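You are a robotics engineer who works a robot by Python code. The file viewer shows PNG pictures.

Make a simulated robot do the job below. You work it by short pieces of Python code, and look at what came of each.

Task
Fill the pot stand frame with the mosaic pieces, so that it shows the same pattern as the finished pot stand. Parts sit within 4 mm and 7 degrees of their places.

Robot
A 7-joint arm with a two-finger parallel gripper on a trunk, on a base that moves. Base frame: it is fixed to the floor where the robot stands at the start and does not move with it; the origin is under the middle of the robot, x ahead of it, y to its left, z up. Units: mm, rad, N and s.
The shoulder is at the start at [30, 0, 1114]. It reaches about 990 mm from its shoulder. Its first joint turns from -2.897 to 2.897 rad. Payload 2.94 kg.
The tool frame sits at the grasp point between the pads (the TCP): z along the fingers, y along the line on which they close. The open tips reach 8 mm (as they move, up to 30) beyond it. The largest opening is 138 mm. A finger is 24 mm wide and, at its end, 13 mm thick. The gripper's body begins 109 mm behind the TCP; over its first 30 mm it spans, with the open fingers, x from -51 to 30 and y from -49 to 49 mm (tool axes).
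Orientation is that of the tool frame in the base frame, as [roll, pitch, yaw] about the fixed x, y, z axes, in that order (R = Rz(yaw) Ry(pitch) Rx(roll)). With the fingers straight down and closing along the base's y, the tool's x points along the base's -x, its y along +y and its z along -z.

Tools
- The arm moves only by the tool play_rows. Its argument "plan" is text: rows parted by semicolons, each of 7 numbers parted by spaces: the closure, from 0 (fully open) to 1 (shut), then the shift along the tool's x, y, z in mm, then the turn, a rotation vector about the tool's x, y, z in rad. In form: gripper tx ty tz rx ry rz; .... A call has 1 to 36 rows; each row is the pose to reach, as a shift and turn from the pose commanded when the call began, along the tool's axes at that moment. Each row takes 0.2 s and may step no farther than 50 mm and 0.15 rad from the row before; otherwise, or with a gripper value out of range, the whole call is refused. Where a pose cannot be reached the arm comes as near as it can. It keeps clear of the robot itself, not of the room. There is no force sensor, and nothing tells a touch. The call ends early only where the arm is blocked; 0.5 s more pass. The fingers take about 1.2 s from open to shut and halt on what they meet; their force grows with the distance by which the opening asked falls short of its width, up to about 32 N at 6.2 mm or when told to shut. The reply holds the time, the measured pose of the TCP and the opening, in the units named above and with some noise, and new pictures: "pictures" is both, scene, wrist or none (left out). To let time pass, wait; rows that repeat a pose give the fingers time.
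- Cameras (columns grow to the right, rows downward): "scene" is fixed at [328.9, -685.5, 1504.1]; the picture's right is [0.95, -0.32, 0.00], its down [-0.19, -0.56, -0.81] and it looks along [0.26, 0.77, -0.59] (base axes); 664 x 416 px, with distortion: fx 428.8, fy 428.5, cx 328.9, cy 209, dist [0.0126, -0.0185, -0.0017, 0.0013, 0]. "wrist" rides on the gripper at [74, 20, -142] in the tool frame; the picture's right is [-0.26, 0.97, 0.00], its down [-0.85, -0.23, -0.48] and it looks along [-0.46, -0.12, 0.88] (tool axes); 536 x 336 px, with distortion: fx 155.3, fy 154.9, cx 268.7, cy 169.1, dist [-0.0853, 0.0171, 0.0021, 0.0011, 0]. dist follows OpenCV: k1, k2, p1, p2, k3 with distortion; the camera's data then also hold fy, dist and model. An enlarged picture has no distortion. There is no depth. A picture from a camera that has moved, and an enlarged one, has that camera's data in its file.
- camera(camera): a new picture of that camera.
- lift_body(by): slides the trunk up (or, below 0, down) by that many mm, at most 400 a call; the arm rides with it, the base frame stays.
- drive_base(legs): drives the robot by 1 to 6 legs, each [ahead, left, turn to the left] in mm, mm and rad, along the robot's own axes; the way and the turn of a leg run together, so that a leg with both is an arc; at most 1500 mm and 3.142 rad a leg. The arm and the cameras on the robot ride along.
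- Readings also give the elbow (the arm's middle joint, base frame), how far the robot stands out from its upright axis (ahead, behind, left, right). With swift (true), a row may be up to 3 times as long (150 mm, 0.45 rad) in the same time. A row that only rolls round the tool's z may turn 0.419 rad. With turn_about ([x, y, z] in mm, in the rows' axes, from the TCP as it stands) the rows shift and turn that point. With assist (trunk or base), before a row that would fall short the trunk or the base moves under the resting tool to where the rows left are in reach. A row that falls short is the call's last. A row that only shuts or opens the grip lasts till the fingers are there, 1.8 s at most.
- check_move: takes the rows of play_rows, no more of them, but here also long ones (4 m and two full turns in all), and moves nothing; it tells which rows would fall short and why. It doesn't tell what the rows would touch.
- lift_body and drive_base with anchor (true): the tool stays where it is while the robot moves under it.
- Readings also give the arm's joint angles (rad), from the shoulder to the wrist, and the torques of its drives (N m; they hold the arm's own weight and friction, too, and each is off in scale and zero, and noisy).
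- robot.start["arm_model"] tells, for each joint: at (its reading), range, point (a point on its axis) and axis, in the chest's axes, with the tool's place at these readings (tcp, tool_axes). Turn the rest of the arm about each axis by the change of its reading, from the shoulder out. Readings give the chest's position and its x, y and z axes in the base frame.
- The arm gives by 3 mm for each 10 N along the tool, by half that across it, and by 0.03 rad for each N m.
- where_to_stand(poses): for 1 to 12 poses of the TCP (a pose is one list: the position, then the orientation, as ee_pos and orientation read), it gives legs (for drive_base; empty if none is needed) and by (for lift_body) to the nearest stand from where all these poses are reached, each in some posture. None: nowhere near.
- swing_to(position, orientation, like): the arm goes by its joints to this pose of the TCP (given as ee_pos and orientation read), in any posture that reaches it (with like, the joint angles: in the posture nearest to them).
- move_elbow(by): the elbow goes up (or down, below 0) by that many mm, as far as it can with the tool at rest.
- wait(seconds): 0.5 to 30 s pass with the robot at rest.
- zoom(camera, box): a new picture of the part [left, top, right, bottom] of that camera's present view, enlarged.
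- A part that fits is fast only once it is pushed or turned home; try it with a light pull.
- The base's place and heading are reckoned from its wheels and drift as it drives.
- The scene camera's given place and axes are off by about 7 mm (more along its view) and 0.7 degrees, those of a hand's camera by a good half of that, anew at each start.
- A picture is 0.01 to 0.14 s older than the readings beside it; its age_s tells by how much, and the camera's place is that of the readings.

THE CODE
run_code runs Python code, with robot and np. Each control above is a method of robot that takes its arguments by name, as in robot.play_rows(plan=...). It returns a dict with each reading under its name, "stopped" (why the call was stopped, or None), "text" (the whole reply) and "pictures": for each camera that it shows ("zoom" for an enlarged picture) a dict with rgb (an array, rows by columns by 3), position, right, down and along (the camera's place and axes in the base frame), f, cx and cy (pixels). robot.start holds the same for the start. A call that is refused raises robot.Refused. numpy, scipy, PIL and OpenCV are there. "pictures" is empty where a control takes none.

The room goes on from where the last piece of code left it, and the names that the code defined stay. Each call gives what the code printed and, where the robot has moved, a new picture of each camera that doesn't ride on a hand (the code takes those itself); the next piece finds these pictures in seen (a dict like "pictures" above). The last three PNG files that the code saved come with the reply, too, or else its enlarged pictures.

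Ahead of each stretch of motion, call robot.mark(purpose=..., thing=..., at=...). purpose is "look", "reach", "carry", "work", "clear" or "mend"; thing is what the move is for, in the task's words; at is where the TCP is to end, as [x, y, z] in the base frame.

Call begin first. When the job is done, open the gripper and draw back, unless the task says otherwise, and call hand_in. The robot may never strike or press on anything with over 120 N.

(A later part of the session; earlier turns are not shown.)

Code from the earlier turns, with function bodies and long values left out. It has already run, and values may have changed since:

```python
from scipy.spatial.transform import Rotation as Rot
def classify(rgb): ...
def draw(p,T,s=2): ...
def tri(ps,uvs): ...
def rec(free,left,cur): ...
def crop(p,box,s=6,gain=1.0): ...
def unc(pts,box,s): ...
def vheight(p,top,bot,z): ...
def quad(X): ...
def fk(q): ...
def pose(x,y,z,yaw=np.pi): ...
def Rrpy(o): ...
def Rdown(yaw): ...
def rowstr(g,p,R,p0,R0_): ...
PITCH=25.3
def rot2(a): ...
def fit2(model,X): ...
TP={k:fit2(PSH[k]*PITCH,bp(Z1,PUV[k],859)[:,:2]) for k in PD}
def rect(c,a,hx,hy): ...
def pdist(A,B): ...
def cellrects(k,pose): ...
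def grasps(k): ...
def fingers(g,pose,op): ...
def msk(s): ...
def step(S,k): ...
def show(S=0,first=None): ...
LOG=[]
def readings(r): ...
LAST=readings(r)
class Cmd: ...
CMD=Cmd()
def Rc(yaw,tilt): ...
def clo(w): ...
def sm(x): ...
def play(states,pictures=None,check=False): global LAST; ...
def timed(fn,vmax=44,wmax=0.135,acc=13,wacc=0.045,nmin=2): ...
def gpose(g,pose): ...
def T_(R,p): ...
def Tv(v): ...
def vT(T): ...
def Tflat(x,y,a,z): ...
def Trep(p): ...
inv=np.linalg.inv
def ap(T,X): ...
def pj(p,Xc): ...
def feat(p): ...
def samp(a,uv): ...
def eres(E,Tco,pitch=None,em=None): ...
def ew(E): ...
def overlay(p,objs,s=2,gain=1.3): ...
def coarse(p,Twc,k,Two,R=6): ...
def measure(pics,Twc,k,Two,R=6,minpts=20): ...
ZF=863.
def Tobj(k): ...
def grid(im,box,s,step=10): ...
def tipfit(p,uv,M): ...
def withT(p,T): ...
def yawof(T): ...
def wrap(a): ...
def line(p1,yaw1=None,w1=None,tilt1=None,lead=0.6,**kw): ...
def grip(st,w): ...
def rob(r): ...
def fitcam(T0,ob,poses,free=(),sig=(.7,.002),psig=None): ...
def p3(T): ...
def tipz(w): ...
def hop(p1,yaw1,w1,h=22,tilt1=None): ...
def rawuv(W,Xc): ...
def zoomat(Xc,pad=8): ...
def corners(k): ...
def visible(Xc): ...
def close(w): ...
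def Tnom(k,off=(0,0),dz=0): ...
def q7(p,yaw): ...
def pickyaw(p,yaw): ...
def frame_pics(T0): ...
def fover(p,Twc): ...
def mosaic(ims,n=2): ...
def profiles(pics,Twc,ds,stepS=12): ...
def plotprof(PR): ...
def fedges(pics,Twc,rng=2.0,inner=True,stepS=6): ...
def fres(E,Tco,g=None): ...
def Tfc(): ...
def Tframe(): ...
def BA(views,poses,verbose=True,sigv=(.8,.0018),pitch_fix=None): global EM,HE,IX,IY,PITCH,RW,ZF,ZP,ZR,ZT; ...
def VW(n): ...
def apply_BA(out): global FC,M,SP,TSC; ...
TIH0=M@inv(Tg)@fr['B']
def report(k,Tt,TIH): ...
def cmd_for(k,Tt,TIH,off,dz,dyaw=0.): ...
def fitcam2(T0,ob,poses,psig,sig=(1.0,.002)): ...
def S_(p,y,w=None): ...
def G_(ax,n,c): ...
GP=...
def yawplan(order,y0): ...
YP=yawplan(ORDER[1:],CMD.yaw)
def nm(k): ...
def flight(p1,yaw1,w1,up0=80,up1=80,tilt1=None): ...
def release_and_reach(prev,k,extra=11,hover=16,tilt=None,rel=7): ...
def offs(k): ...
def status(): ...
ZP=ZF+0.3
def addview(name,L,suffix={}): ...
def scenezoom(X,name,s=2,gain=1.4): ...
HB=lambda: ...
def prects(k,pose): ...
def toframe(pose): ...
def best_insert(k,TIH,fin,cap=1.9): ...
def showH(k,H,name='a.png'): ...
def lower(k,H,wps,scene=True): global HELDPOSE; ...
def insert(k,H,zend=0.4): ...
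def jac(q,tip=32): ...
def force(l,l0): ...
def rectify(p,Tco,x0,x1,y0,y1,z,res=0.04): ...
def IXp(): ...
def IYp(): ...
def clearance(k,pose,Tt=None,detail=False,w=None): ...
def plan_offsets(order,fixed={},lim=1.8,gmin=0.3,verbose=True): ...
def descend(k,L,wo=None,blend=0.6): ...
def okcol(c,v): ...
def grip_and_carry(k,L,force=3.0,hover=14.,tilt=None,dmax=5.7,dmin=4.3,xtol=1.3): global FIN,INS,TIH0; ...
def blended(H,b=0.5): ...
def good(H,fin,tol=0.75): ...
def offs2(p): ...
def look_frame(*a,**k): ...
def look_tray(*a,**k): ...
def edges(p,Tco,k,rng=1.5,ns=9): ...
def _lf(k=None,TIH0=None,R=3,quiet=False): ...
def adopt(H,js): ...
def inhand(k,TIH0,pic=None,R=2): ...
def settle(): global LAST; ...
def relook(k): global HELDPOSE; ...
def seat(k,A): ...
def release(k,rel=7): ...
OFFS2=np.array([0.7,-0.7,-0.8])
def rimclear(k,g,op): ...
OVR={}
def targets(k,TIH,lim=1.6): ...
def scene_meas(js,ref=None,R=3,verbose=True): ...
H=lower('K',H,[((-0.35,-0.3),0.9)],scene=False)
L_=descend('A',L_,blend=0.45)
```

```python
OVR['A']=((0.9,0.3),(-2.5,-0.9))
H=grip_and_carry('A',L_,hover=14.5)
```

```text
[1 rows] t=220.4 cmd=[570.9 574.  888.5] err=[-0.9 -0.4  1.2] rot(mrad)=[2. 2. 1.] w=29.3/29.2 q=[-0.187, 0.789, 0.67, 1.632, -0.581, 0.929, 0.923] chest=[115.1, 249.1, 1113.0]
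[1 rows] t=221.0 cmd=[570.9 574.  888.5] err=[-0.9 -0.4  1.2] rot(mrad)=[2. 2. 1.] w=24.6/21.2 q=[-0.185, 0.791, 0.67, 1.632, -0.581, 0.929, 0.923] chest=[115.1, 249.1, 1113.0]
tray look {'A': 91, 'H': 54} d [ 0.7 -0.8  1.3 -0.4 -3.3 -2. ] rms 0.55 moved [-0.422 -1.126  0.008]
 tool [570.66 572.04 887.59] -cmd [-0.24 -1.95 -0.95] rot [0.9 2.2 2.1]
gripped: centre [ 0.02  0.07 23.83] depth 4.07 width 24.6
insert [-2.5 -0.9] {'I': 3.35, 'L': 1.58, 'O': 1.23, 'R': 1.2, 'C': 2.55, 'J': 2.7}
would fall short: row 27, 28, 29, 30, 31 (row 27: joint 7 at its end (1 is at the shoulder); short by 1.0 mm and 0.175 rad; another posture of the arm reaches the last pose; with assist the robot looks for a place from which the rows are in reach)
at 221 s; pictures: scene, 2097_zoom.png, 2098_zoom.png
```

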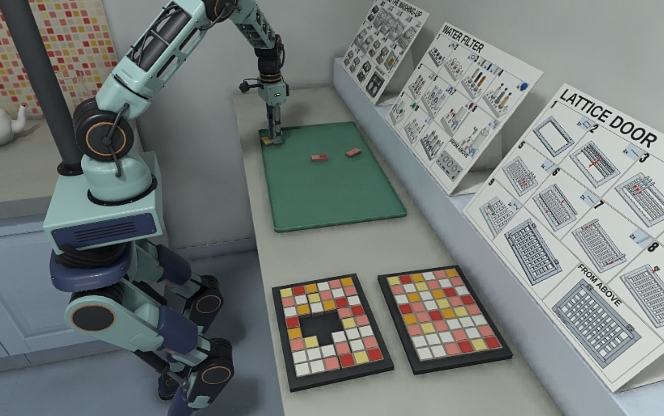

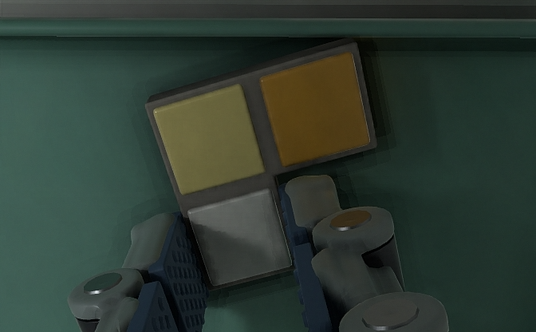

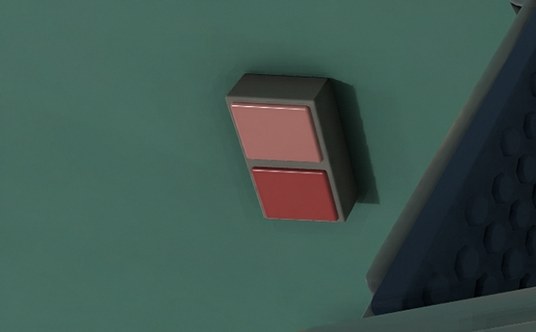

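```python
print([(j['range']) for j in robot.start['arm_model']['joints']] if 'joints' in robot.start['arm_model'] else robot.start['arm_model'])
print([(round(np.degrees(l['cy'])),l['cp'].round(0).tolist(),l['joint angles']) for l in LOG if l['cp'][1]<-50][::4])
Td=Tnom('A',INS,14.5+ZP-ZF)@inv(TIH0);y1=YP['A'][1]+wrap(yawof(Td)-YP['A'][1]);p1=Td[:3,3]-OFFS2
st=flight(p1,y1,CMD.w,85,70);print(len(st),p1,np.degrees(y1));print([(s[0].round(0).tolist(),round(np.degrees(s[1]))) for s in st])
```

```text
{'at': [0.54315, -0.14504, 0.07173, 2.045, 0.011, 1.24075, -0.4756], 'range': [[-2.86234, 2.86234], [-1.46608, 2.05949], [-2.56563, 2.56563], [0.03491, 2.56563], [-2.86234, 2.86234], [-2.00713, 2.00713], [-3.00197, 3.00197]], 'point': [[30.0, 0.0, -140.0], [30.0, 0.0, 0.0], [16.6, 8.1, 106.9], [15.6, 11.5, 361.2], [119.9, -41.7, 357.3], [320.0, -144.8, 280.2], [320.1, -144.9, 210.2]], 'axis': [[0.0, 0.0, -1.0], [0.5168, 0.8561, 0.0], [-0.1237, 0.0747, 0.9895], [0.4547, 0.8906, -0.0104], [0.8412, -0.4333, -0.3236], [0.4579, 0.889, 0.0], [0.0005, -0.0002, -1.0]], 'slides': [False, False, False, False, False, False, False], 'tcp': [320.2, -144.9, 8.2], 'tool_axes': [[-1.0, 0.0, -0.0005], [0.0, 1.0, -0.0002], [0.0005, -0.0002, -1.0]]}
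[(175, [561.0, -117.0, 904.0], [0.96, 0.731, 0.349, 1.538, -0.29, 0.925, -0.426]), (175, [532.0, -129.0, 905.0], [1.031, 0.702, 0.368, 1.595, -0.309, 0.901, -0.468]), (175, [509.0, -127.0, 903.0], [1.045, 0.658, 0.333, 1.67, -0.269, 0.859, -0.51]), (84, [549.0, -255.0, 903.0], [0.901, 0.955, 0.007, 1.056, -0.007, 1.127, 0.775]), (-5, [482.0, -136.0, 905.0], [0.681, 0.614, -0.227, 1.717, 0.171, 0.826, 2.246]), (175, [452.0, -247.0, 902.0], [1.218, 0.803, 0.326, 1.396, -0.286, 0.99, -0.733]), (265, [450.0, -275.0, 903.0], [1.438, 0.942, 0.688, 1.3, -0.607, 1.107, -2.164]), (264, [448.0, -276.0, 890.0], [1.429, 0.962, 0.674, 1.292, -0.613, 1.098, -2.157]), (175, [524.0, -267.0, 892.0], [1.134, 0.977, 0.384, 1.105, -0.354, 1.119, -0.668]), (85, [504.0, -223.0, 902.0], [0.955, 0.799, 0.058, 1.361, -0.051, 0.981, 0.771]), (85, [502.0, -226.0, 892.0], [0.958, 0.819, 0.054, 1.358, -0.047, 0.965, 0.768]), (85, [544.0, -203.0, 893.0], [0.887, 0.841, 0.065, 1.314, -0.059, 0.99, 0.845]), (175, [531.0, -178.0, 904.0], [1.14, 0.761, 0.417, 1.506, -0.305, 0.895, -0.559]), (175, [529.0, -179.0, 899.0], [1.14, 0.768, 0.414, 1.508, -0.307, 0.887, -0.56]), (175, [461.0, -95.0, 893.0], [1.124, 0.56, 0.37, 1.892, -0.29, 0.744, -0.501]), (175, [435.0, -106.0, 893.0], [1.175, 0.538, 0.356, 1.929, -0.281, 0.724, -0.562]), (85, [432.0, -174.0, 898.0], [1.049, 0.614, 0.096, 1.726, -0.075, 0.805, 0.742]), (85, [448.0, -218.0, 906.0], [1.089, 0.705, 0.131, 1.531, -0.106, 0.913, 0.735]), (85, [441.0, -219.0, 892.0], [1.094, 0.717, 0.122, 1.555, -0.103, 0.873, 0.723])]
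31 [ 477.12497191 -174.21301611  907.28341502] -5.611221874578851
[([571.0, 574.0, 895.0], 188), ([570.0, 571.0, 911.0], 187), ([569.0, 555.0, 924.0], 184), ([566.0, 532.0, 932.0], 177), ([562.0, 503.0, 938.0], 170), ([558.0, 474.0, 942.0], 162), ([555.0, 444.0, 946.0], 155), ([551.0, 415.0, 948.0], 147), ([547.0, 386.0, 950.0], 140), ([544.0, 357.0, 952.0], 132), ([540.0, 328.0, 953.0], 125), ([536.0, 299.0, 954.0], 117), ([533.0, 270.0, 955.0], 109), ([529.0, 240.0, 956.0], 102), ([525.0, 211.0, 956.0], 94), ([522.0, 182.0, 956.0], 87), ([518.0, 153.0, 956.0], 79), ([514.0, 124.0, 956.0], 72), ([511.0, 95.0, 956.0], 64), ([507.0, 66.0, 955.0], 57), ([504.0, 36.0, 954.0], 49), ([500.0, 7.0, 953.0], 41), ([496.0, -22.0, 952.0], 34), ([493.0, -51.0, 950.0], 26), ([489.0, -80.0, 947.0], 19), ([485.0, -109.0, 944.0], 11), ([482.0, -135.0, 939.0], 4), ([479.0, -156.0, 933.0], -1), ([478.0, -170.0, 924.0], -4), ([477.0, -174.0, 912.0], -6), ([477.0, -174.0, 907.0], -6)]
at 221 s; pictures: none, as the robot has not moved
```

```python
def flight2(p1,yaw1,w1,up0=80,up1=80,gam=1.,bow=0.):
    p0,y0,t0,w0=CMD.p.copy(),CMD.yaw,CMD.tilt.copy(),CMD.w;p1=np.array(p1,float);t1=np.zeros(3)
    def fn(s):
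        u=np.clip((s-0.02)/0.98,0,1);h=u**3*(10-15*u+6*u*u)
        z=p0[2]*(1-s)**3+3*(p0[2]+up0)*s*(1-s)**2+3*(p1[2]+up1)*s*s*(1-s)+p1[2]*s**3
        hy=h+gam*h*(1-h)
        return (np.r_[(p0+(p1-p0)*h)[:2]+[4*bow*h*(1-h),0],z],y0+(yaw1-y0)*hy,t0+(t1-t0)*h,w1 if h>0.25 else w0)
    return timed(fn)
for gam in(-0.8,0,0.8):
    for bow in(-60,0,60,120):
        st=flight2(p1,y1,CMD.w,85,70,gam,bow)
        if len(st)>36: print(gam,bow,'long',len(st));continue
        print(gam,bow,len(st),play(st,check=True)[:150])
```

```text
-0.8 -60 33 would fall short: row 29, 30, 31, 32, 33 (row 29: joint 7 at its end (1 is at the shoulder); short by 0.0 mm and 0.227 rad; another posture of the arm
-0.8 0 33 would fall short: row 29, 30, 31, 32, 33 (row 29: joint 7 at its end (1 is at the shoulder); short by 1.0 mm and 0.209 rad; another posture of the arm
-0.8 60 33 would fall short: row 29, 30, 31, 32, 33 (row 29: joint 7 at its end (1 is at the shoulder); short by 1.0 mm and 0.209 rad; another posture of the arm
-0.8 120 33 would fall short: row 29, 30, 31, 32, 33 (row 29: joint 7 at its end (1 is at the shoulder); short by 0.0 mm and 0.227 rad; another posture of the arm
0 -60 31 would fall short: row 27, 28, 29, 30, 31 (row 27: joint 7 at its end (1 is at the shoulder); short by 1.0 mm and 0.175 rad; another posture of the arm
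0 0 31 would fall short: row 27, 28, 29, 30, 31 (row 27: joint 7 at its end (1 is at the shoulder); short by 1.0 mm and 0.175 rad; another posture of the arm
0 60 31 would fall short: row 27, 28, 29, 30, 31 (row 27: joint 7 at its end (1 is at the shoulder); short by 1.0 mm and 0.175 rad; another posture of the arm
0 120 31 would fall short: row 27, 28, 29, 30, 31 (row 27: joint 7 at its end (1 is at the shoulder); short by 1.0 mm and 0.175 rad; another posture of the arm
0.8 -60 33 would fall short: row 29, 30, 31, 32, 33 (row 29: joint 6, 7 at its end (1 is at the shoulder); short by 12.0 mm and 0.017 rad; another posture of the
0.8 0 33 would fall short: row 29, 30, 31, 32, 33 (row 29: joint 7 at its end (1 is at the shoulder); short by 12.0 mm and 0.017 rad; another posture of the ar
0.8 60 33 would fall short: row 29, 30, 31, 32, 33 (row 29: joint 7 at its end (1 is at the shoulder); short by 17.0 mm and 0.017 rad; another posture of the ar
0.8 120 33 would fall short: row 29, 30, 31, 32, 33 (row 29: joint 7 at its end (1 is at the shoulder); short by 29.0 mm and 0.035 rad; another posture of the ar
at 221 s; pictures: scene
```

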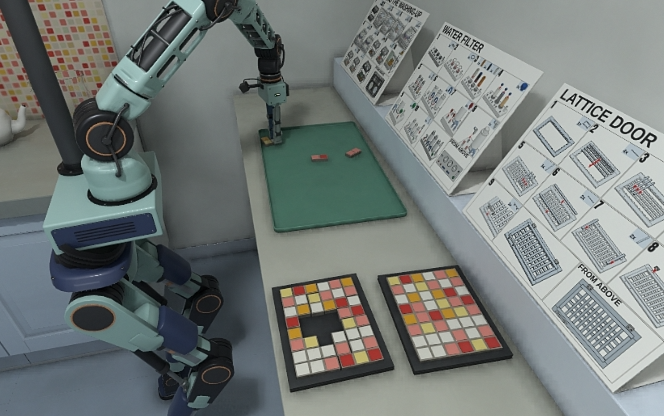

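```python
prev=None
for l in LOG:
    if prev is not None and np.linalg.norm(l['cp']-prev['cp'])>200: print(round(np.degrees(prev['cy'])),'->',round(np.degrees(l['cy'])),l['cp'].round(0).tolist(),l['joint angles'],l.get('elbow'))
    prev=l
for ye in(30,12,9,6,0):
    st=flight2(p1,np.radians(ye),CMD.w,85,70,0,0);print(ye,len(st),play(st,check=True)[:150])
```

```text
103 -> 175 [561.0, -117.0, 904.0] [0.96, 0.731, 0.349, 1.538, -0.29, 0.925, -0.426] None
175 -> 278 [674.0, 368.0, 905.0] [0.3, 0.813, 0.773, 1.6, -0.644, 0.997, -1.031] None
279 -> 175 [532.0, -129.0, 905.0] [1.031, 0.702, 0.368, 1.595, -0.309, 0.901, -0.468] None
175 -> 93 [624.0, 275.0, 905.0] [0.068, 0.538, 0.155, 1.85, -0.113, 0.763, 1.667] None
93 -> 175 [509.0, -127.0, 903.0] [1.045, 0.658, 0.333, 1.67, -0.269, 0.859, -0.51] None
175 -> 124 [731.0, 207.0, 909.0] [0.202, 0.785, 0.208, 1.379, -0.173, 0.997, 1.018] None
124 -> 84 [549.0, -255.0, 903.0] [0.901, 0.955, 0.007, 1.056, -0.007, 1.127, 0.775] None
85 -> 168 [499.0, 220.0, 908.0] [0.478, 0.293, 0.436, 2.278, -0.216, 0.604, 0.326] None
168 -> -5 [482.0, -136.0, 905.0] [0.681, 0.614, -0.227, 1.717, 0.171, 0.826, 2.246] None
-5 -> 87 [548.0, 159.0, 909.0] [0.365, 0.391, 0.164, 2.086, -0.103, 0.672, 1.485] None
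88 -> 175 [452.0, -247.0, 902.0] [1.218, 0.803, 0.326, 1.396, -0.286, 0.99, -0.733] None
175 -> 109 [599.0, 490.0, 905.0] [-0.215, 0.635, 0.365, 1.712, -0.286, 0.845, 1.937] None
110 -> 265 [450.0, -275.0, 903.0] [1.438, 0.942, 0.688, 1.3, -0.607, 1.107, -2.164] None
264 -> 128 [627.0, 180.0, 908.0] [0.38, 0.565, 0.309, 1.815, -0.229, 0.799, 0.948] None
129 -> 175 [523.0, -264.0, 905.0] [1.136, 0.955, 0.389, 1.112, -0.351, 1.134, -0.658] None
175 -> 124 [759.0, 141.0, 909.0] [0.309, 0.888, 0.248, 1.19, -0.218, 1.091, 0.929] None
124 -> 85 [505.0, -222.0, 906.0] [0.953, 0.792, 0.056, 1.36, -0.049, 0.988, 0.78] None
85 -> 192 [766.0, 278.0, 908.0] [0.227, 0.927, 0.503, 1.201, -0.442, 1.121, 0.086] None
192 -> 85 [542.0, -201.0, 906.0] [0.89, 0.82, 0.068, 1.312, -0.059, 1.012, 0.845] None
85 -> 171 [783.0, 570.0, 909.0] [-0.377, 1.222, 0.403, 0.552, -0.429, 1.361, 0.752] None
171 -> 175 [529.0, -179.0, 907.0] [1.14, 0.754, 0.417, 1.506, -0.311, 0.897, -0.562] None
175 -> 184 [785.0, 479.0, 909.0] [-0.169, 1.122, 0.485, 0.784, -0.452, 1.311, 0.442] None
185 -> 175 [459.0, -96.0, 907.0] [1.138, 0.534, 0.387, 1.887, -0.278, 0.775, -0.518] None
175 -> 142 [695.0, 509.0, 908.0] [-0.215, 0.871, 0.389, 1.272, -0.339, 1.066, 1.302] None
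142 -> 175 [433.0, -108.0, 906.0] [1.187, 0.517, 0.368, 1.918, -0.271, 0.754, -0.576] None
175 -> 84 [542.0, 375.0, 909.0] [0.031, 0.424, 0.401, 2.068, -0.262, 0.696, 2.21] None
84 -> 85 [432.0, -174.0, 907.0] [1.051, 0.6, 0.099, 1.719, -0.073, 0.827, 0.742] None
84 -> 82 [537.0, 301.0, 908.0] [0.185, 0.382, 0.367, 2.138, -0.222, 0.656, 2.04] None
83 -> 85 [448.0, -218.0, 906.0] [1.089, 0.705, 0.131, 1.531, -0.106, 0.913, 0.735] None
85 -> 188 [570.0, 574.0, 909.0] [-0.187, 0.759, 0.677, 1.62, -0.553, 0.962, 0.906] None
30 26 every row is in reach
12 28 every row is in reach
9 29 every row is in reach
6 29 would fall short: row 27, 28, 29 (row 27: joint 7 at its end (1 is at the shoulder); short by 1.0 mm and 0.314 rad; another posture of the arm reaches
0 30 would fall short: row 27, 28, 29, 30 (row 27: joint 7 at its end (1 is at the shoulder); short by 2.0 mm and 0.227 rad; another posture of the arm rea
at 221 s; pictures: scene
```

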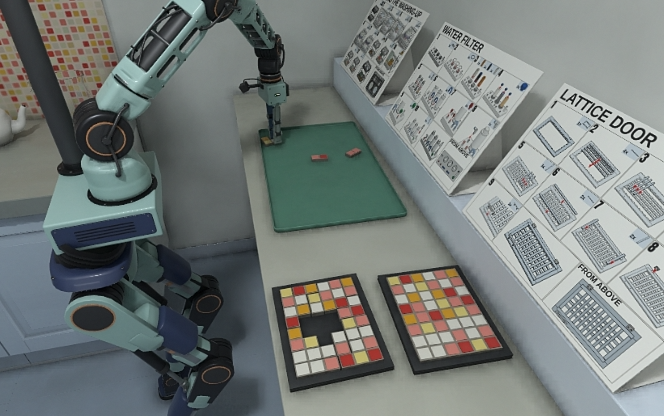

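```python
def planstr(states):
    R0_=Rc(CMD.yaw,CMD.tilt);rp=np.zeros(3);rows=[]
    for p,y,t,w in states:
        tt=R0_.T@(np.array(p)-CMD.p);r=Rot.from_matrix(R0_.T@Rc(y,t)).as_rotvec();n=np.linalg.norm(r)
        if n>1:
            r2=r*(1-2*np.pi/n)
            if np.linalg.norm(r2-rp)<np.linalg.norm(r-rp): r=r2
        rp=r;rows.append(f"{clo(w):.4f} {tt[0]:.3f} {tt[1]:.3f} {tt[2]:.3f} {r[0]:.5f} {r[1]:.5f} {r[2]:.5f}")
    return '; '.join(rows)
def play(states,pictures=None,check=False):
    global LAST
    plan=planstr(states)
    if check: return robot.check_move(plan=plan)['text']
    r=robot.play_rows(plan=plan)
    CMD.p,CMD.yaw,CMD.tilt,CMD.w=np.array(states[-1][0],float),states[-1][1],np.array(states[-1][2],float),states[-1][3]
    LAST=readings(r)
    er=Rot.from_matrix(Rrpy(r['orientation'])@Rc(CMD.yaw,CMD.tilt).T).as_rotvec()
    LOG.append(dict(LAST,cp=CMD.p.copy(),cy=CMD.yaw,ct=CMD.tilt.copy(),cw=CMD.w))
    print(f"[{len(states)} rows] t={r['t']} cmd={CMD.p.round(1)} err={(np.array(r['ee_pos'])-CMD.p).round(1)} rot(mrad)={(er*1e3).round(0)} w={r['gripper_width']}/{CMD.w:.1f} q={r['joint angles']} chest={r['chest position']}")
    if r['stopped']: print('STOPPED',r['stopped'],r['text'])
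    return r
st=flight(p1,y1,CMD.w,85,70);print(planstr(st).split('; ')[-7:]);ck=play(st,check=True);print(ck)
if 'every row' in ck:
    robot.mark(purpose='carry',thing=nm('A'),at=p1.tolist());play(st)
    H=look_frame('A',TIH0);showH('A',H)
```

```text
['0.8465 176.299 -635.338 -58.667 0.00000 -0.00000 2.96029', '0.8465 184.153 -663.644 -55.093 -0.00000 -0.00000 3.09218', '0.8465 191.174 -688.944 -50.347 0.00000 -0.00000 3.21007', '0.8465 196.607 -708.523 -44.288 0.00000 -0.00000 3.30129', '0.8465 200.449 -722.372 -35.089 0.00000 -0.00000 3.36582', '0.8465 201.604 -726.531 -23.081 0.00000 -0.00000 3.38520', '0.8465 201.623 -726.602 -18.738 0.00000 -0.00000 3.38553']
every row is in reach
[31 rows] t=227.7 cmd=[ 477.1 -174.2  907.3] err=[ 1.1 -2.3  0.3] rot(mrad)=[-9.  1.  3.] w=24.6/21.2 q=[0.801, 0.663, -0.145, 1.607, 0.11, 0.874, 2.25] chest=[115.1, 249.1, 1112.6]
frame look {'#': 61, 'B': 72, 'I': 108, 'L': 101, 'N': 108, 'O': 50, 'P': 95, 'F': 106, 'Q': 91, 'R': 59, 'M': 108, 'C': 108, 'E': 65, 'D': 24, 'J': 59, 'K': 39} d [-0.9  0.5  0.1 -1.9  0.7  0.9] rms 0.48 moved {}
 tool [ 477.76 -175.53  905.76] -cmd [ 0.64 -1.32 -1.52] rot [-9.4  3.1  4.2]
in hand 86 change [-0.07  0.04  0.   -0.15 -0.39 -2.82] rms 0.6 yaw -6.5 c [-0.03  0.13 23.83]
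piece vs place [-2.64 -1.76 14.07] rot mrad [-8.   4.2  1.3]
at 228 s; pictures: scene, a.png
```

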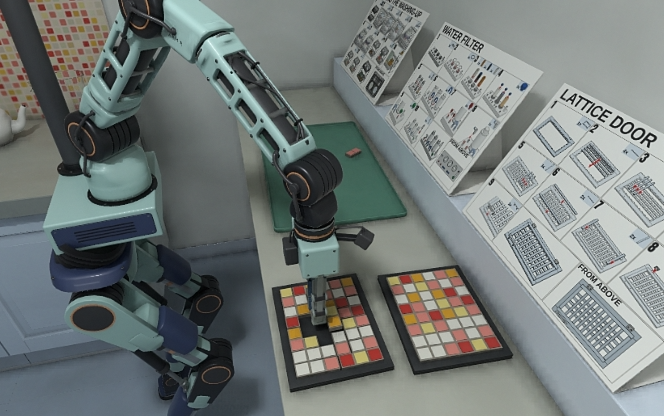

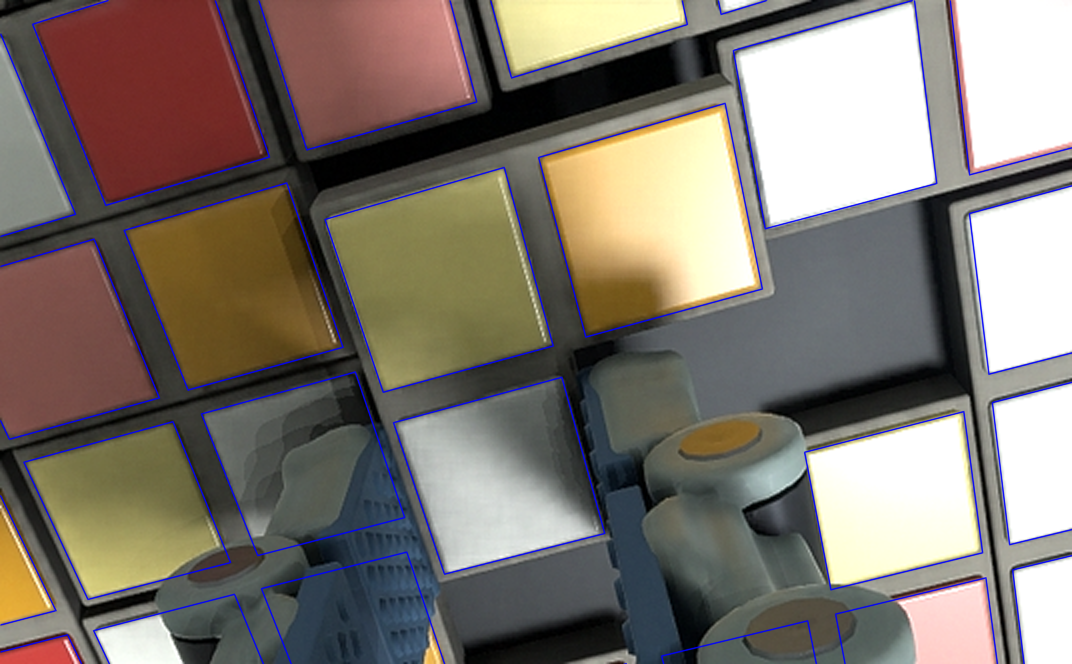

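```python
H=lower('A',blended(H,0.3),[((-2.5,-0.85),11.6)],scene=True);print({j:v.round(2) for j,v in H['mv'].items() if j in 'RMOLCJK#'})
```

```text
[1 rows] t=228.5 cmd=[ 477.3 -173.5  904.9] err=[ 0.3 -0.6  0.8] rot(mrad)=[-3. -1. -1.] w=24.6/21.2 q=[0.803, 0.665, -0.143, 1.611, 0.115, 0.871, 2.251] chest=[115.1, 249.0, 1112.6]
frame look {'#': 58, 'B': 72, 'I': 108, 'L': 99, 'N': 108, 'O': 48, 'P': 98, 'F': 107, 'Q': 92, 'R': 59, 'M': 108, 'C': 108, 'E': 62, 'J': 56, 'K': 42} d [-1.1  0.5  0.6 -2.6  1.8  0.7] rms 0.44 moved {}
 tool [ 477.38 -173.84  903.28] -cmd [ 0.04 -0.36 -1.61] rot [-3.9  2.   0.3]
in hand 86 change [-0.07  0.05  0.   -0.23 -0.35 -2.89] rms 0.6 yaw -6.4 c [-0.03  0.14 23.83]
piece vs place [-3.21 -0.09 11.56] rot mrad [-2.6  3.5 -4. ]
asked [-2.5  -0.85] 11.6 got [-3.21 -0.09 11.26] gaps {'I': 3.97, 'L': 0.79, 'O': 0.42, 'R': 2.01, 'C': 3.27, 'J': 1.78} torque [0.37, -16.95, -0.79, -6.74]
{'#': array([-0.03, -0.03, -0.34]), 'L': array([ 0.02, -0.  , -1.  ]), 'O': array([ 0.04, -0.1 , -0.17]), 'R': array([ 0.17,  0.17, -3.39]), 'M': array([-0.07,  0.13,  0.58]), 'C': array([ 0.03,  0.02, -0.18]), 'J': array([-0.01, -0.11, -2.8 ]), 'K': array([-0.15,  0.01,  3.94])}
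at 229 s; pictures: scene, a.png, b.png
```

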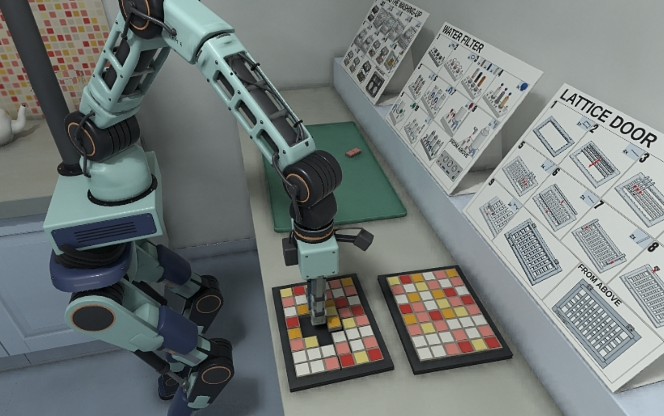

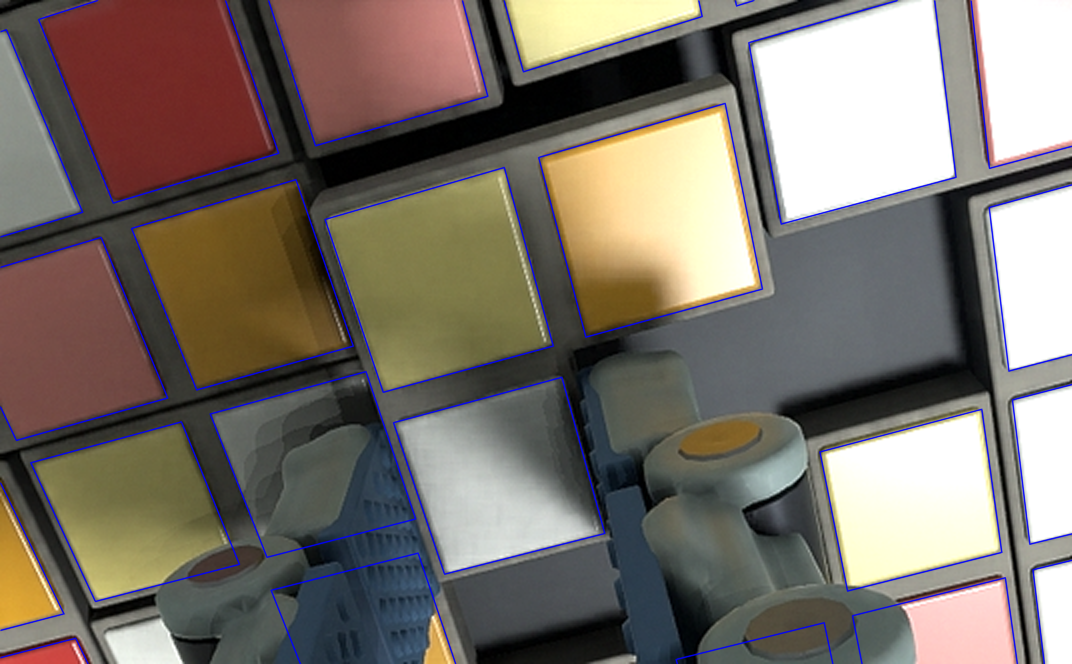

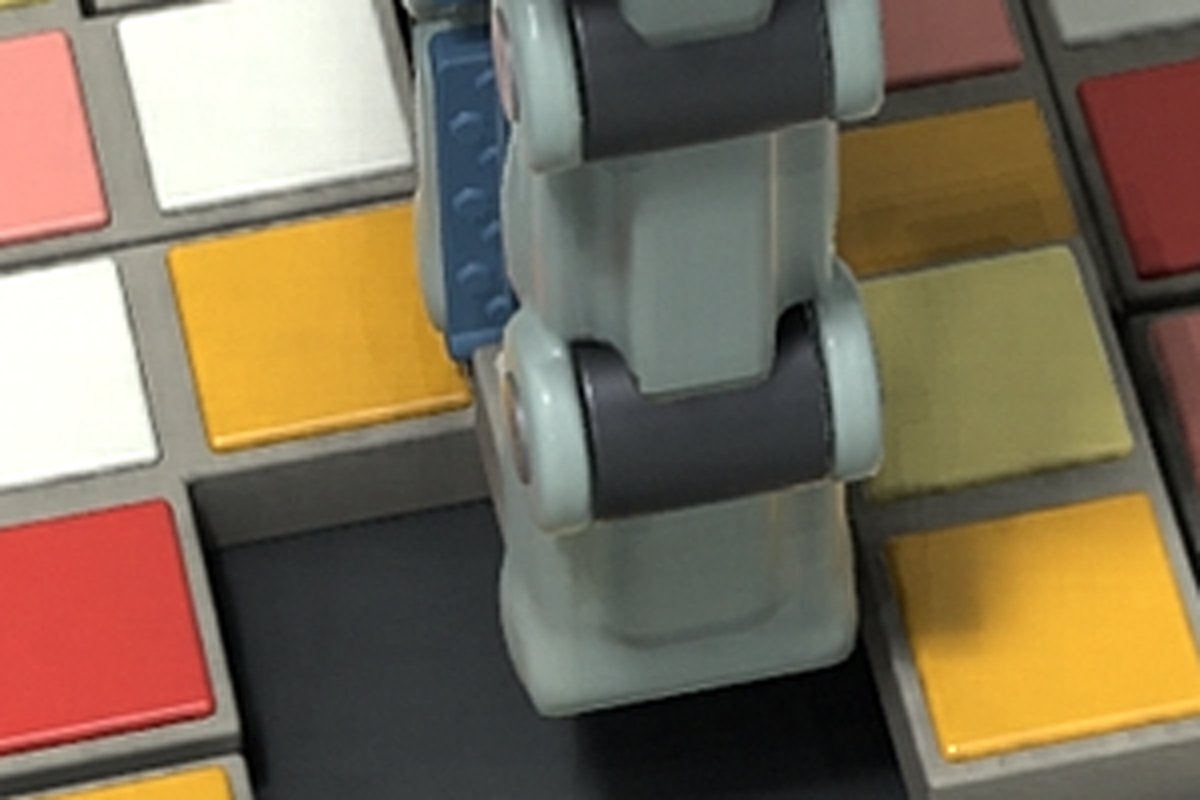

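```python
H=lower('A',H,[((-3.0,-0.75),10.8),((-2.8,-0.75),8.5),((-2.3,-0.7),6.2)],scene=True);print({j:v.round(2) for j,v in H['mv'].items() if j in 'RMOLCJK#'})
```

```text
[3 rows] t=229.4 cmd=[ 478.1 -174.2  899.8] err=[-0.2  0.4 -0.4] rot(mrad)=[-1. -1. -5.] w=24.6/21.2 q=[0.803, 0.674, -0.143, 1.613, 0.117, 0.862, 2.25] chest=[115.2, 249.0, 1112.6]
frame look {'#': 58, 'B': 72, 'I': 108, 'L': 103, 'N': 108, 'O': 43, 'P': 91, 'F': 108, 'Q': 93, 'R': 60, 'M': 108, 'C': 108, 'E': 58, 'J': 58, 'K': 46} d [ 0.  -0.8 -0.2 -2.   1.   0.2] rms 0.45 moved {}
 tool [ 477.39 -174.14  898.39] -cmd [-0.76  0.1  -1.45] rot [-3.3  1.7 -3.8]
in hand 86 change [-0.07  0.05 -0.   -0.2  -0.32 -2.98] rms 0.59 yaw -6.3 c [-0.03  0.14 23.83]
piece vs place [-3.17 -0.37  6.66] rot mrad [-1.9  3.2 -4.2]
asked [-2.3 -0.7] 6.2 got [-3.17 -0.37  6.36] gaps {'I': 3.93, 'L': 1.08, 'O': 0.7, 'R': 1.72, 'C': 3.23, 'J': 2.06} torque [-0.01, -17.33, -0.88, -6.18]
{'#': array([-0.02, -0.03, -0.27]), 'L': array([ 0.01,  0.01, -0.89]), 'O': array([ 0.03, -0.14,  0.48]), 'R': array([ 0.22,  0.16, -3.88]), 'M': array([-0.07,  0.12,  0.37]), 'C': array([-0.01, -0.02, -0.31]), 'J': array([-0.12, -0.06, -2.89]), 'K': array([-0.06,  0.11,  3.09])}
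at 229 s; pictures: scene, a.png, b.png
```

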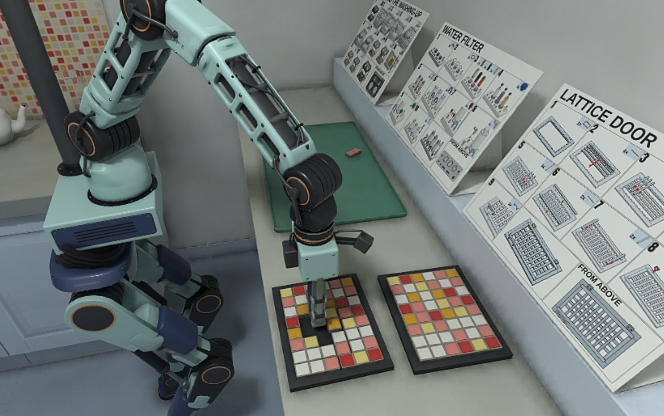

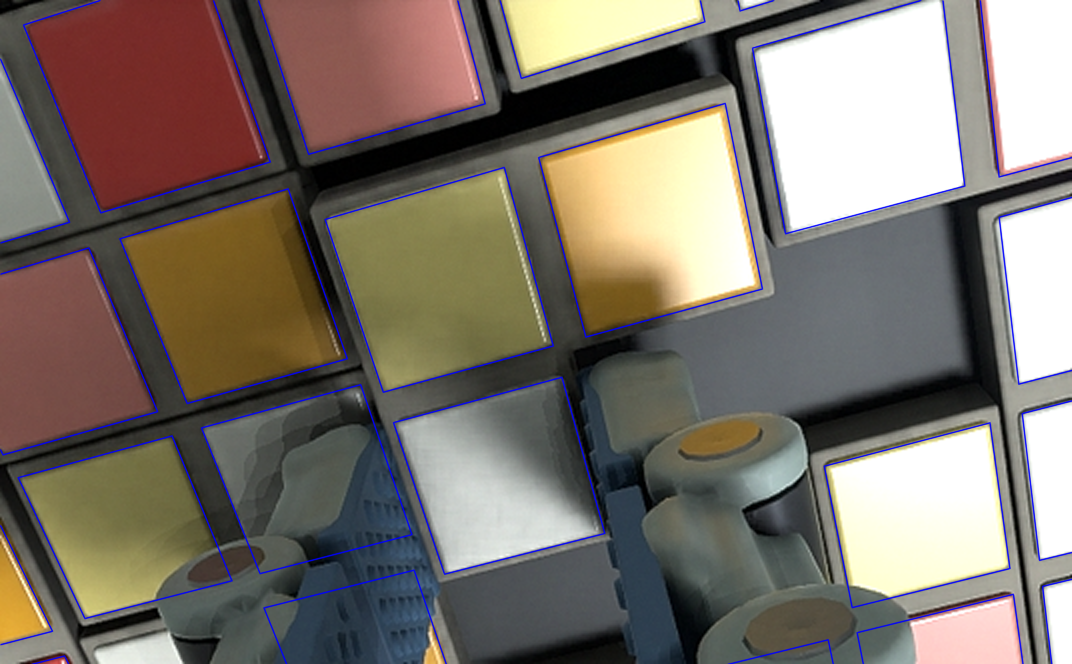

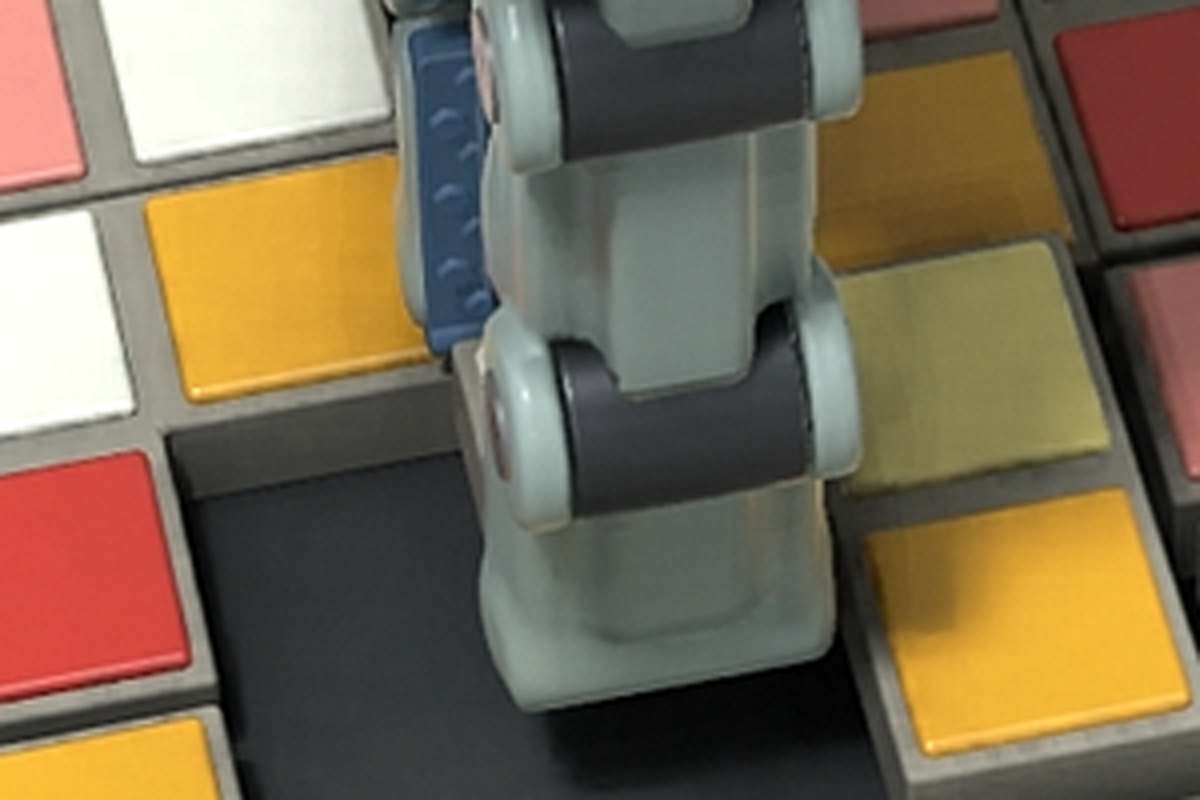

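```python
H=lower('A',H,[((-1.2,0.1),5.5),((0.1,0.55),4.9)],scene=True);print({j:v.round(2) for j,v in H['mv'].items() if j in 'RMOLCJK#'})
```

```text
[2 rows] t=230.0 cmd=[ 481.4 -173.7  898.4] err=[ 0.6 -0.3  1.7] rot(mrad)=[-1.  1.  2.] w=24.6/21.2 q=[0.798, 0.682, -0.141, 1.602, 0.115, 0.866, 2.248] chest=[115.2, 249.0, 1112.6]
frame look {'#': 55, 'B': 72, 'I': 108, 'L': 99, 'N': 108, 'O': 35, 'P': 91, 'F': 108, 'Q': 92, 'R': 54, 'M': 108, 'C': 108, 'E': 57, 'J': 61, 'K': 43} d [-1.5 -0.8  0.1 -1.1  1.7  0.2] rms 0.45 moved {'O': [0.13, 0.25, 10.4], 'C': [0.67, -0.06, 13.84]}
 tool [ 481.27 -173.88  897.02] -cmd [-0.17 -0.2  -1.36] rot [-2.9  3.1  0.4]
in hand 86 change [-0.08  0.05 -0.01 -0.23 -0.38 -2.99] rms 0.59 yaw -6.3 c [-0.04  0.14 23.84]
piece vs place [0.71 0.39 5.26] rot mrad [-1.5  4.6  4.2]
asked [0.1  0.55] 4.9 got [0.71 0.39 4.96] gaps {'I': 1.17, 'L': 0.21, 'O': -0.03, 'R': 2.47, 'M': 0.88, 'C': -0.67, 'J': 1.82} torque [-0.09, -17.47, -1.01, -6.34]
{'#': array([-0.03, -0.05, -0.19]), 'L': array([ 0.09,  0.09, -0.37]), 'O': array([ 0.13,  0.25, 10.4 ]), 'R': array([ 0.12,  0.15, -4.11]), 'M': array([-0.13,  0.1 ,  0.13]), 'C': array([ 0.67, -0.06, 13.84]), 'J': array([-0.05, -0.1 , -3.35]), 'K': array([-0.15, -0.  ,  2.38])}
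at 230 s; pictures: scene, a.png, b.png
```

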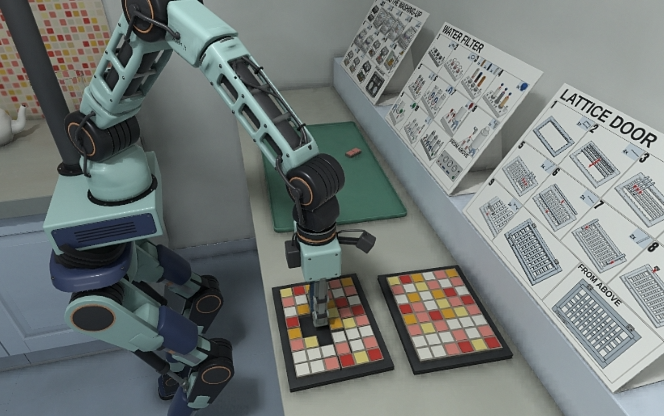

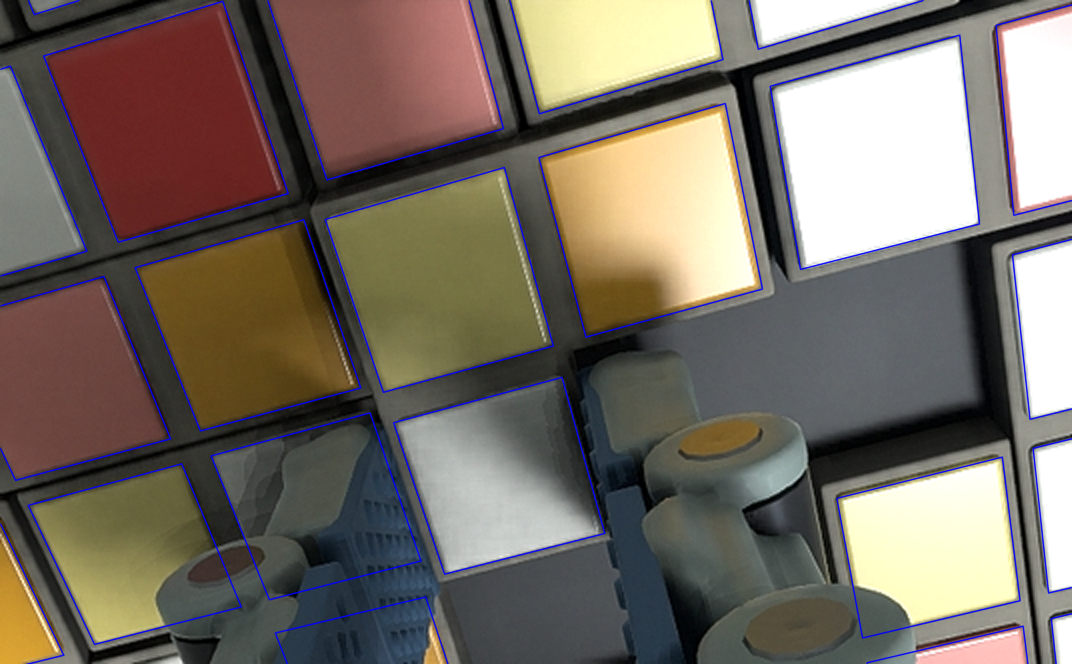

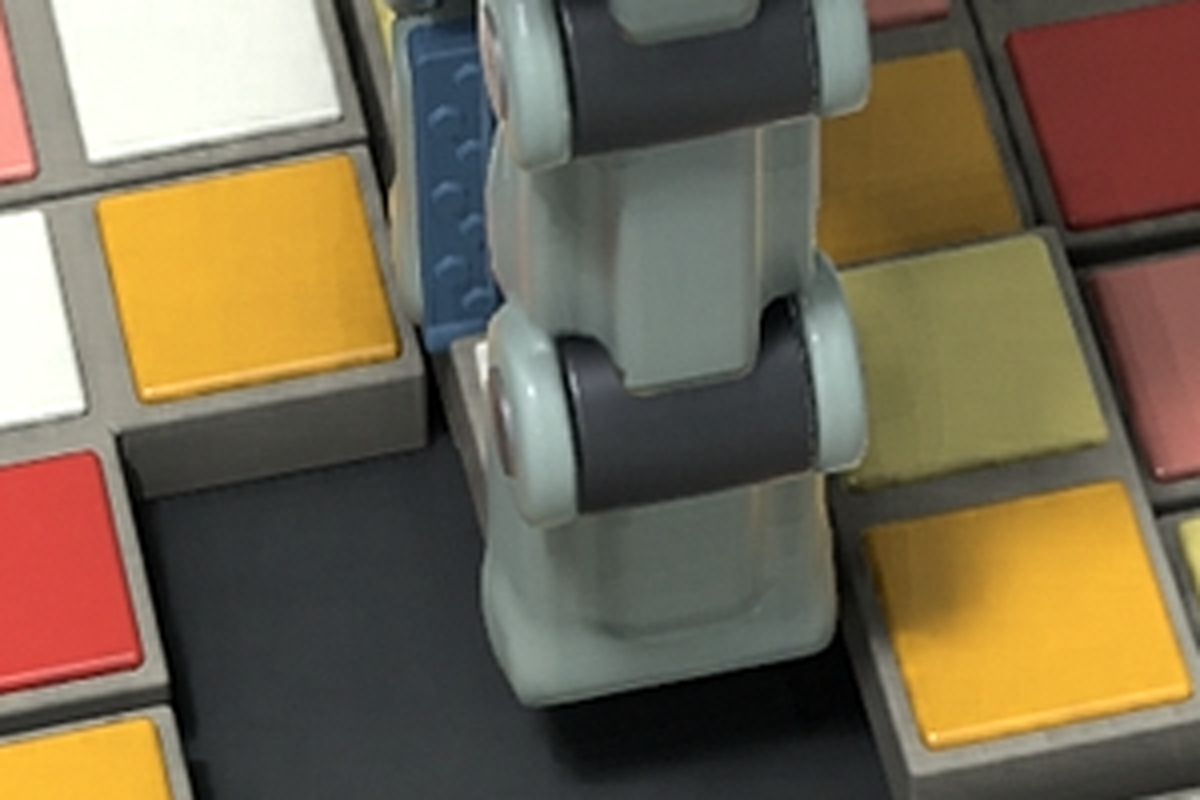

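```python
adopt(H,'OC')
A_=release('A')
```

```text
[1 rows] t=230.6 cmd=[ 481.4 -173.7  898.4] err=[ 0.5 -0.3  1.8] rot(mrad)=[-1. -1.  2.] w=31.0/31.2 q=[0.799, 0.681, -0.141, 1.604, 0.117, 0.864, 2.248] chest=[115.1, 249.1, 1112.6]
frame look {'#': 56, 'B': 72, 'I': 108, 'L': 108, 'N': 108, 'O': 35, 'P': 91, 'F': 108, 'Q': 92, 'R': 56, 'M': 108, 'C': 108, 'E': 55, 'J': 80, 'K': 28, 'A': 89} d [-1.4 -0.8  0.1 -1.3  1.8  0.2] rms 0.45 moved {'A': [-0.7, -0.13, 2.83]}
 tool [ 481.2  -173.87  897.15] -cmd [-0.24 -0.18 -1.24] rot [-3.2  2.4  0.4]
released A shift [-0.66 -0.11  2.83] seat [ 0.01  0.    0.03 -2.25  8.57  1.43]
placed {'B': [-0.21, 0.58, -0.05], 'I': [-0.09, 0.62, -0.09], 'L': [0.39, -0.31, -0.07], 'N': [0.35, -0.54, 0.1], 'O': [0.94, -0.32, 0.19], 'P': [-0.64, -0.01, 0.0], 'F': [-0.58, 0.0, -0.66], 'Q': [0.95, -0.58, 0.08], 'R': [-0.03, -1.23, -0.63], 'M': [0.71, -0.67, 0.26], 'C': [-0.01, -0.29, 0.05], 'E': [0.65, 0.45, -0.14], 'D': [0.19, 0.56, -0.08], 'J': [-0.16, 0.97, -0.33], 'K': [-0.58, -0.26, -0.1], 'A': [0.02, 0.19, 0.4]}
at 231 s; pictures: scene, a.png, b.png
```

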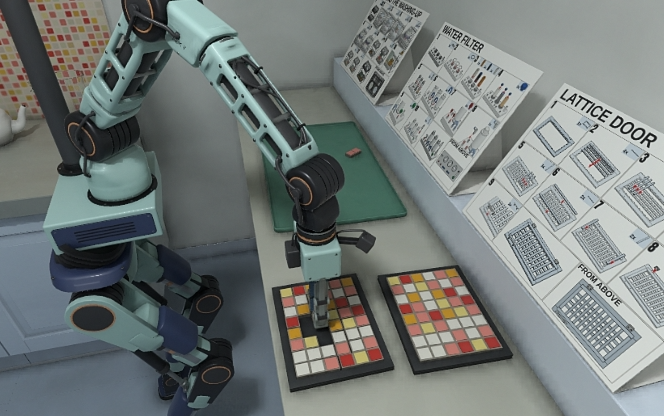

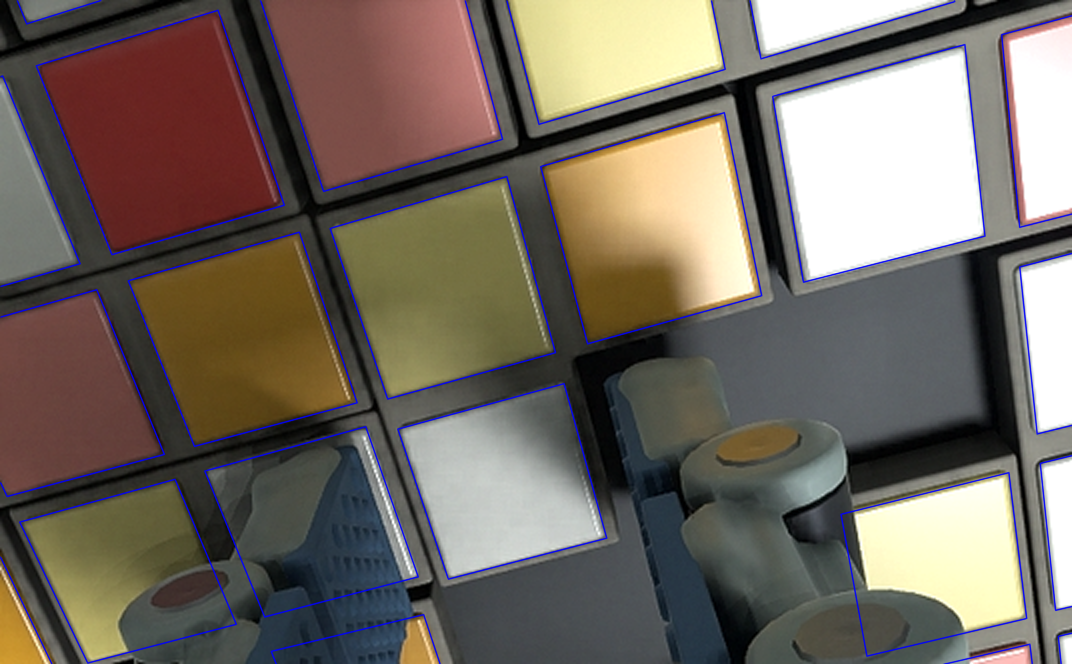

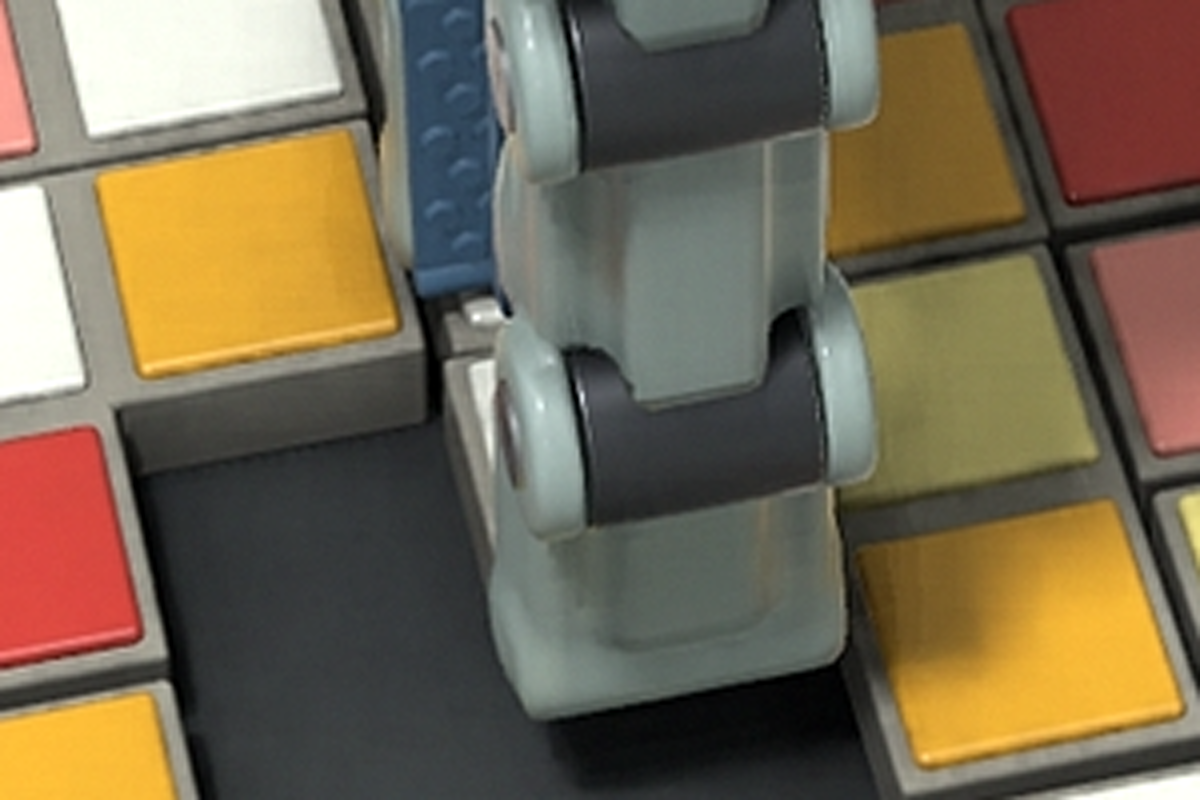

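```python
L_=release_and_reach(None,'H',extra=11)
```

```text
[28 rows] t=236.5 cmd=[671.6 420.7 909.3] err=[ 1.6  0.1 -0. ] rot(mrad)=[-1.  2. -0.] w=34.6/35.2 q=[0.089, 0.784, 0.609, 1.531, -0.506, 0.993, 0.857] chest=[115.1, 249.0, 1112.5]
tray look {'H': 72, 'G': 67} d [-0.2 -0.3  0.7 -0.7 -0.4  0.4] rms 0.35 moved [0.444 0.195 0.004]
 tool [674.37 419.53 907.2 ] -cmd [ 2.75 -1.2  -2.12] rot [-1.1  3.6  0.4]
grip centre in tool [[ 1.2   0.16 43.44]]
at 237 s; pictures: scene, a.png
```

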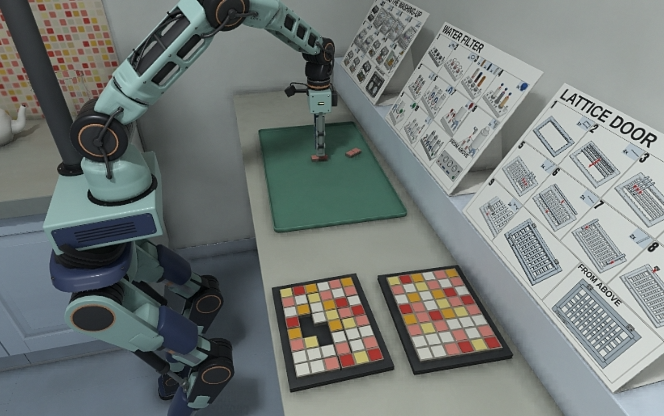

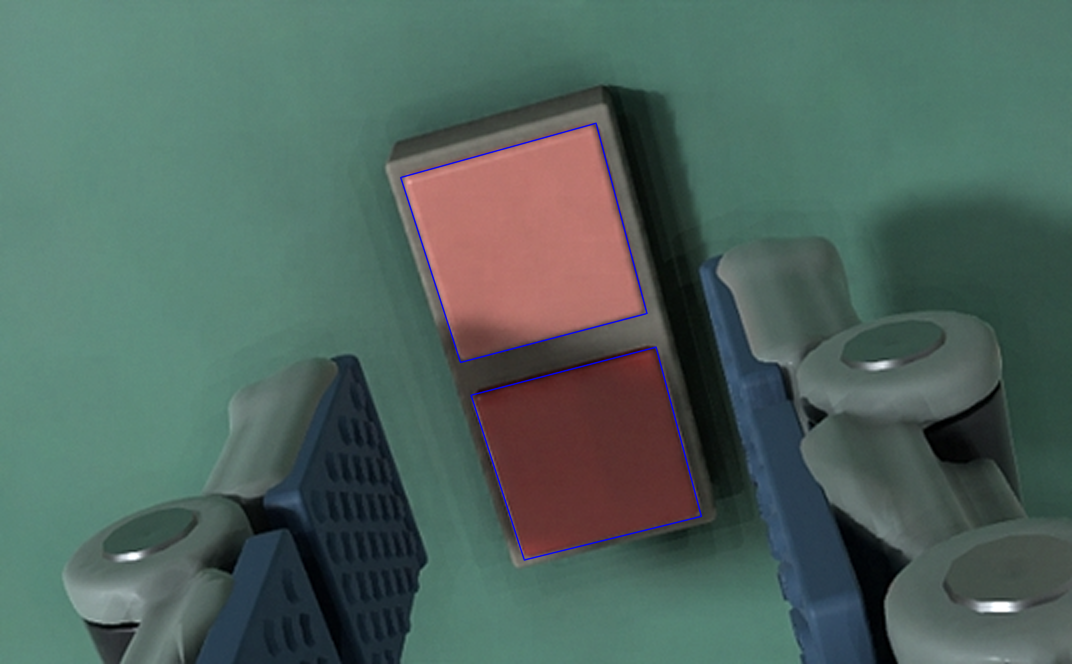

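```python
L_=descend('H',L_)
```

```text
[4 rows] t=237.6 cmd=[671.5 421.  888.5] err=[1.5 0.6 0. ] rot(mrad)=[ 1.  2. -3.] w=34.6/35.2 q=[0.077, 0.81, 0.588, 1.545, -0.518, 0.948, 0.871] chest=[115.2, 249.1, 1112.5]
tray look {'H': 66, 'G': 70} d [-0.2 -0.   0.5  0.6 -0.8  0.2] rms 0.36 moved [-0.223  0.068  0.   ]
 tool [672.9  420.53 886.18] -cmd [ 1.42 -0.51 -2.27] rot [-0.4  2.2 -4.4]
grip centre in tool [-0.12 -0.57 22.42] depth 5.48
at 238 s; pictures: scene, a.png, b.png
```

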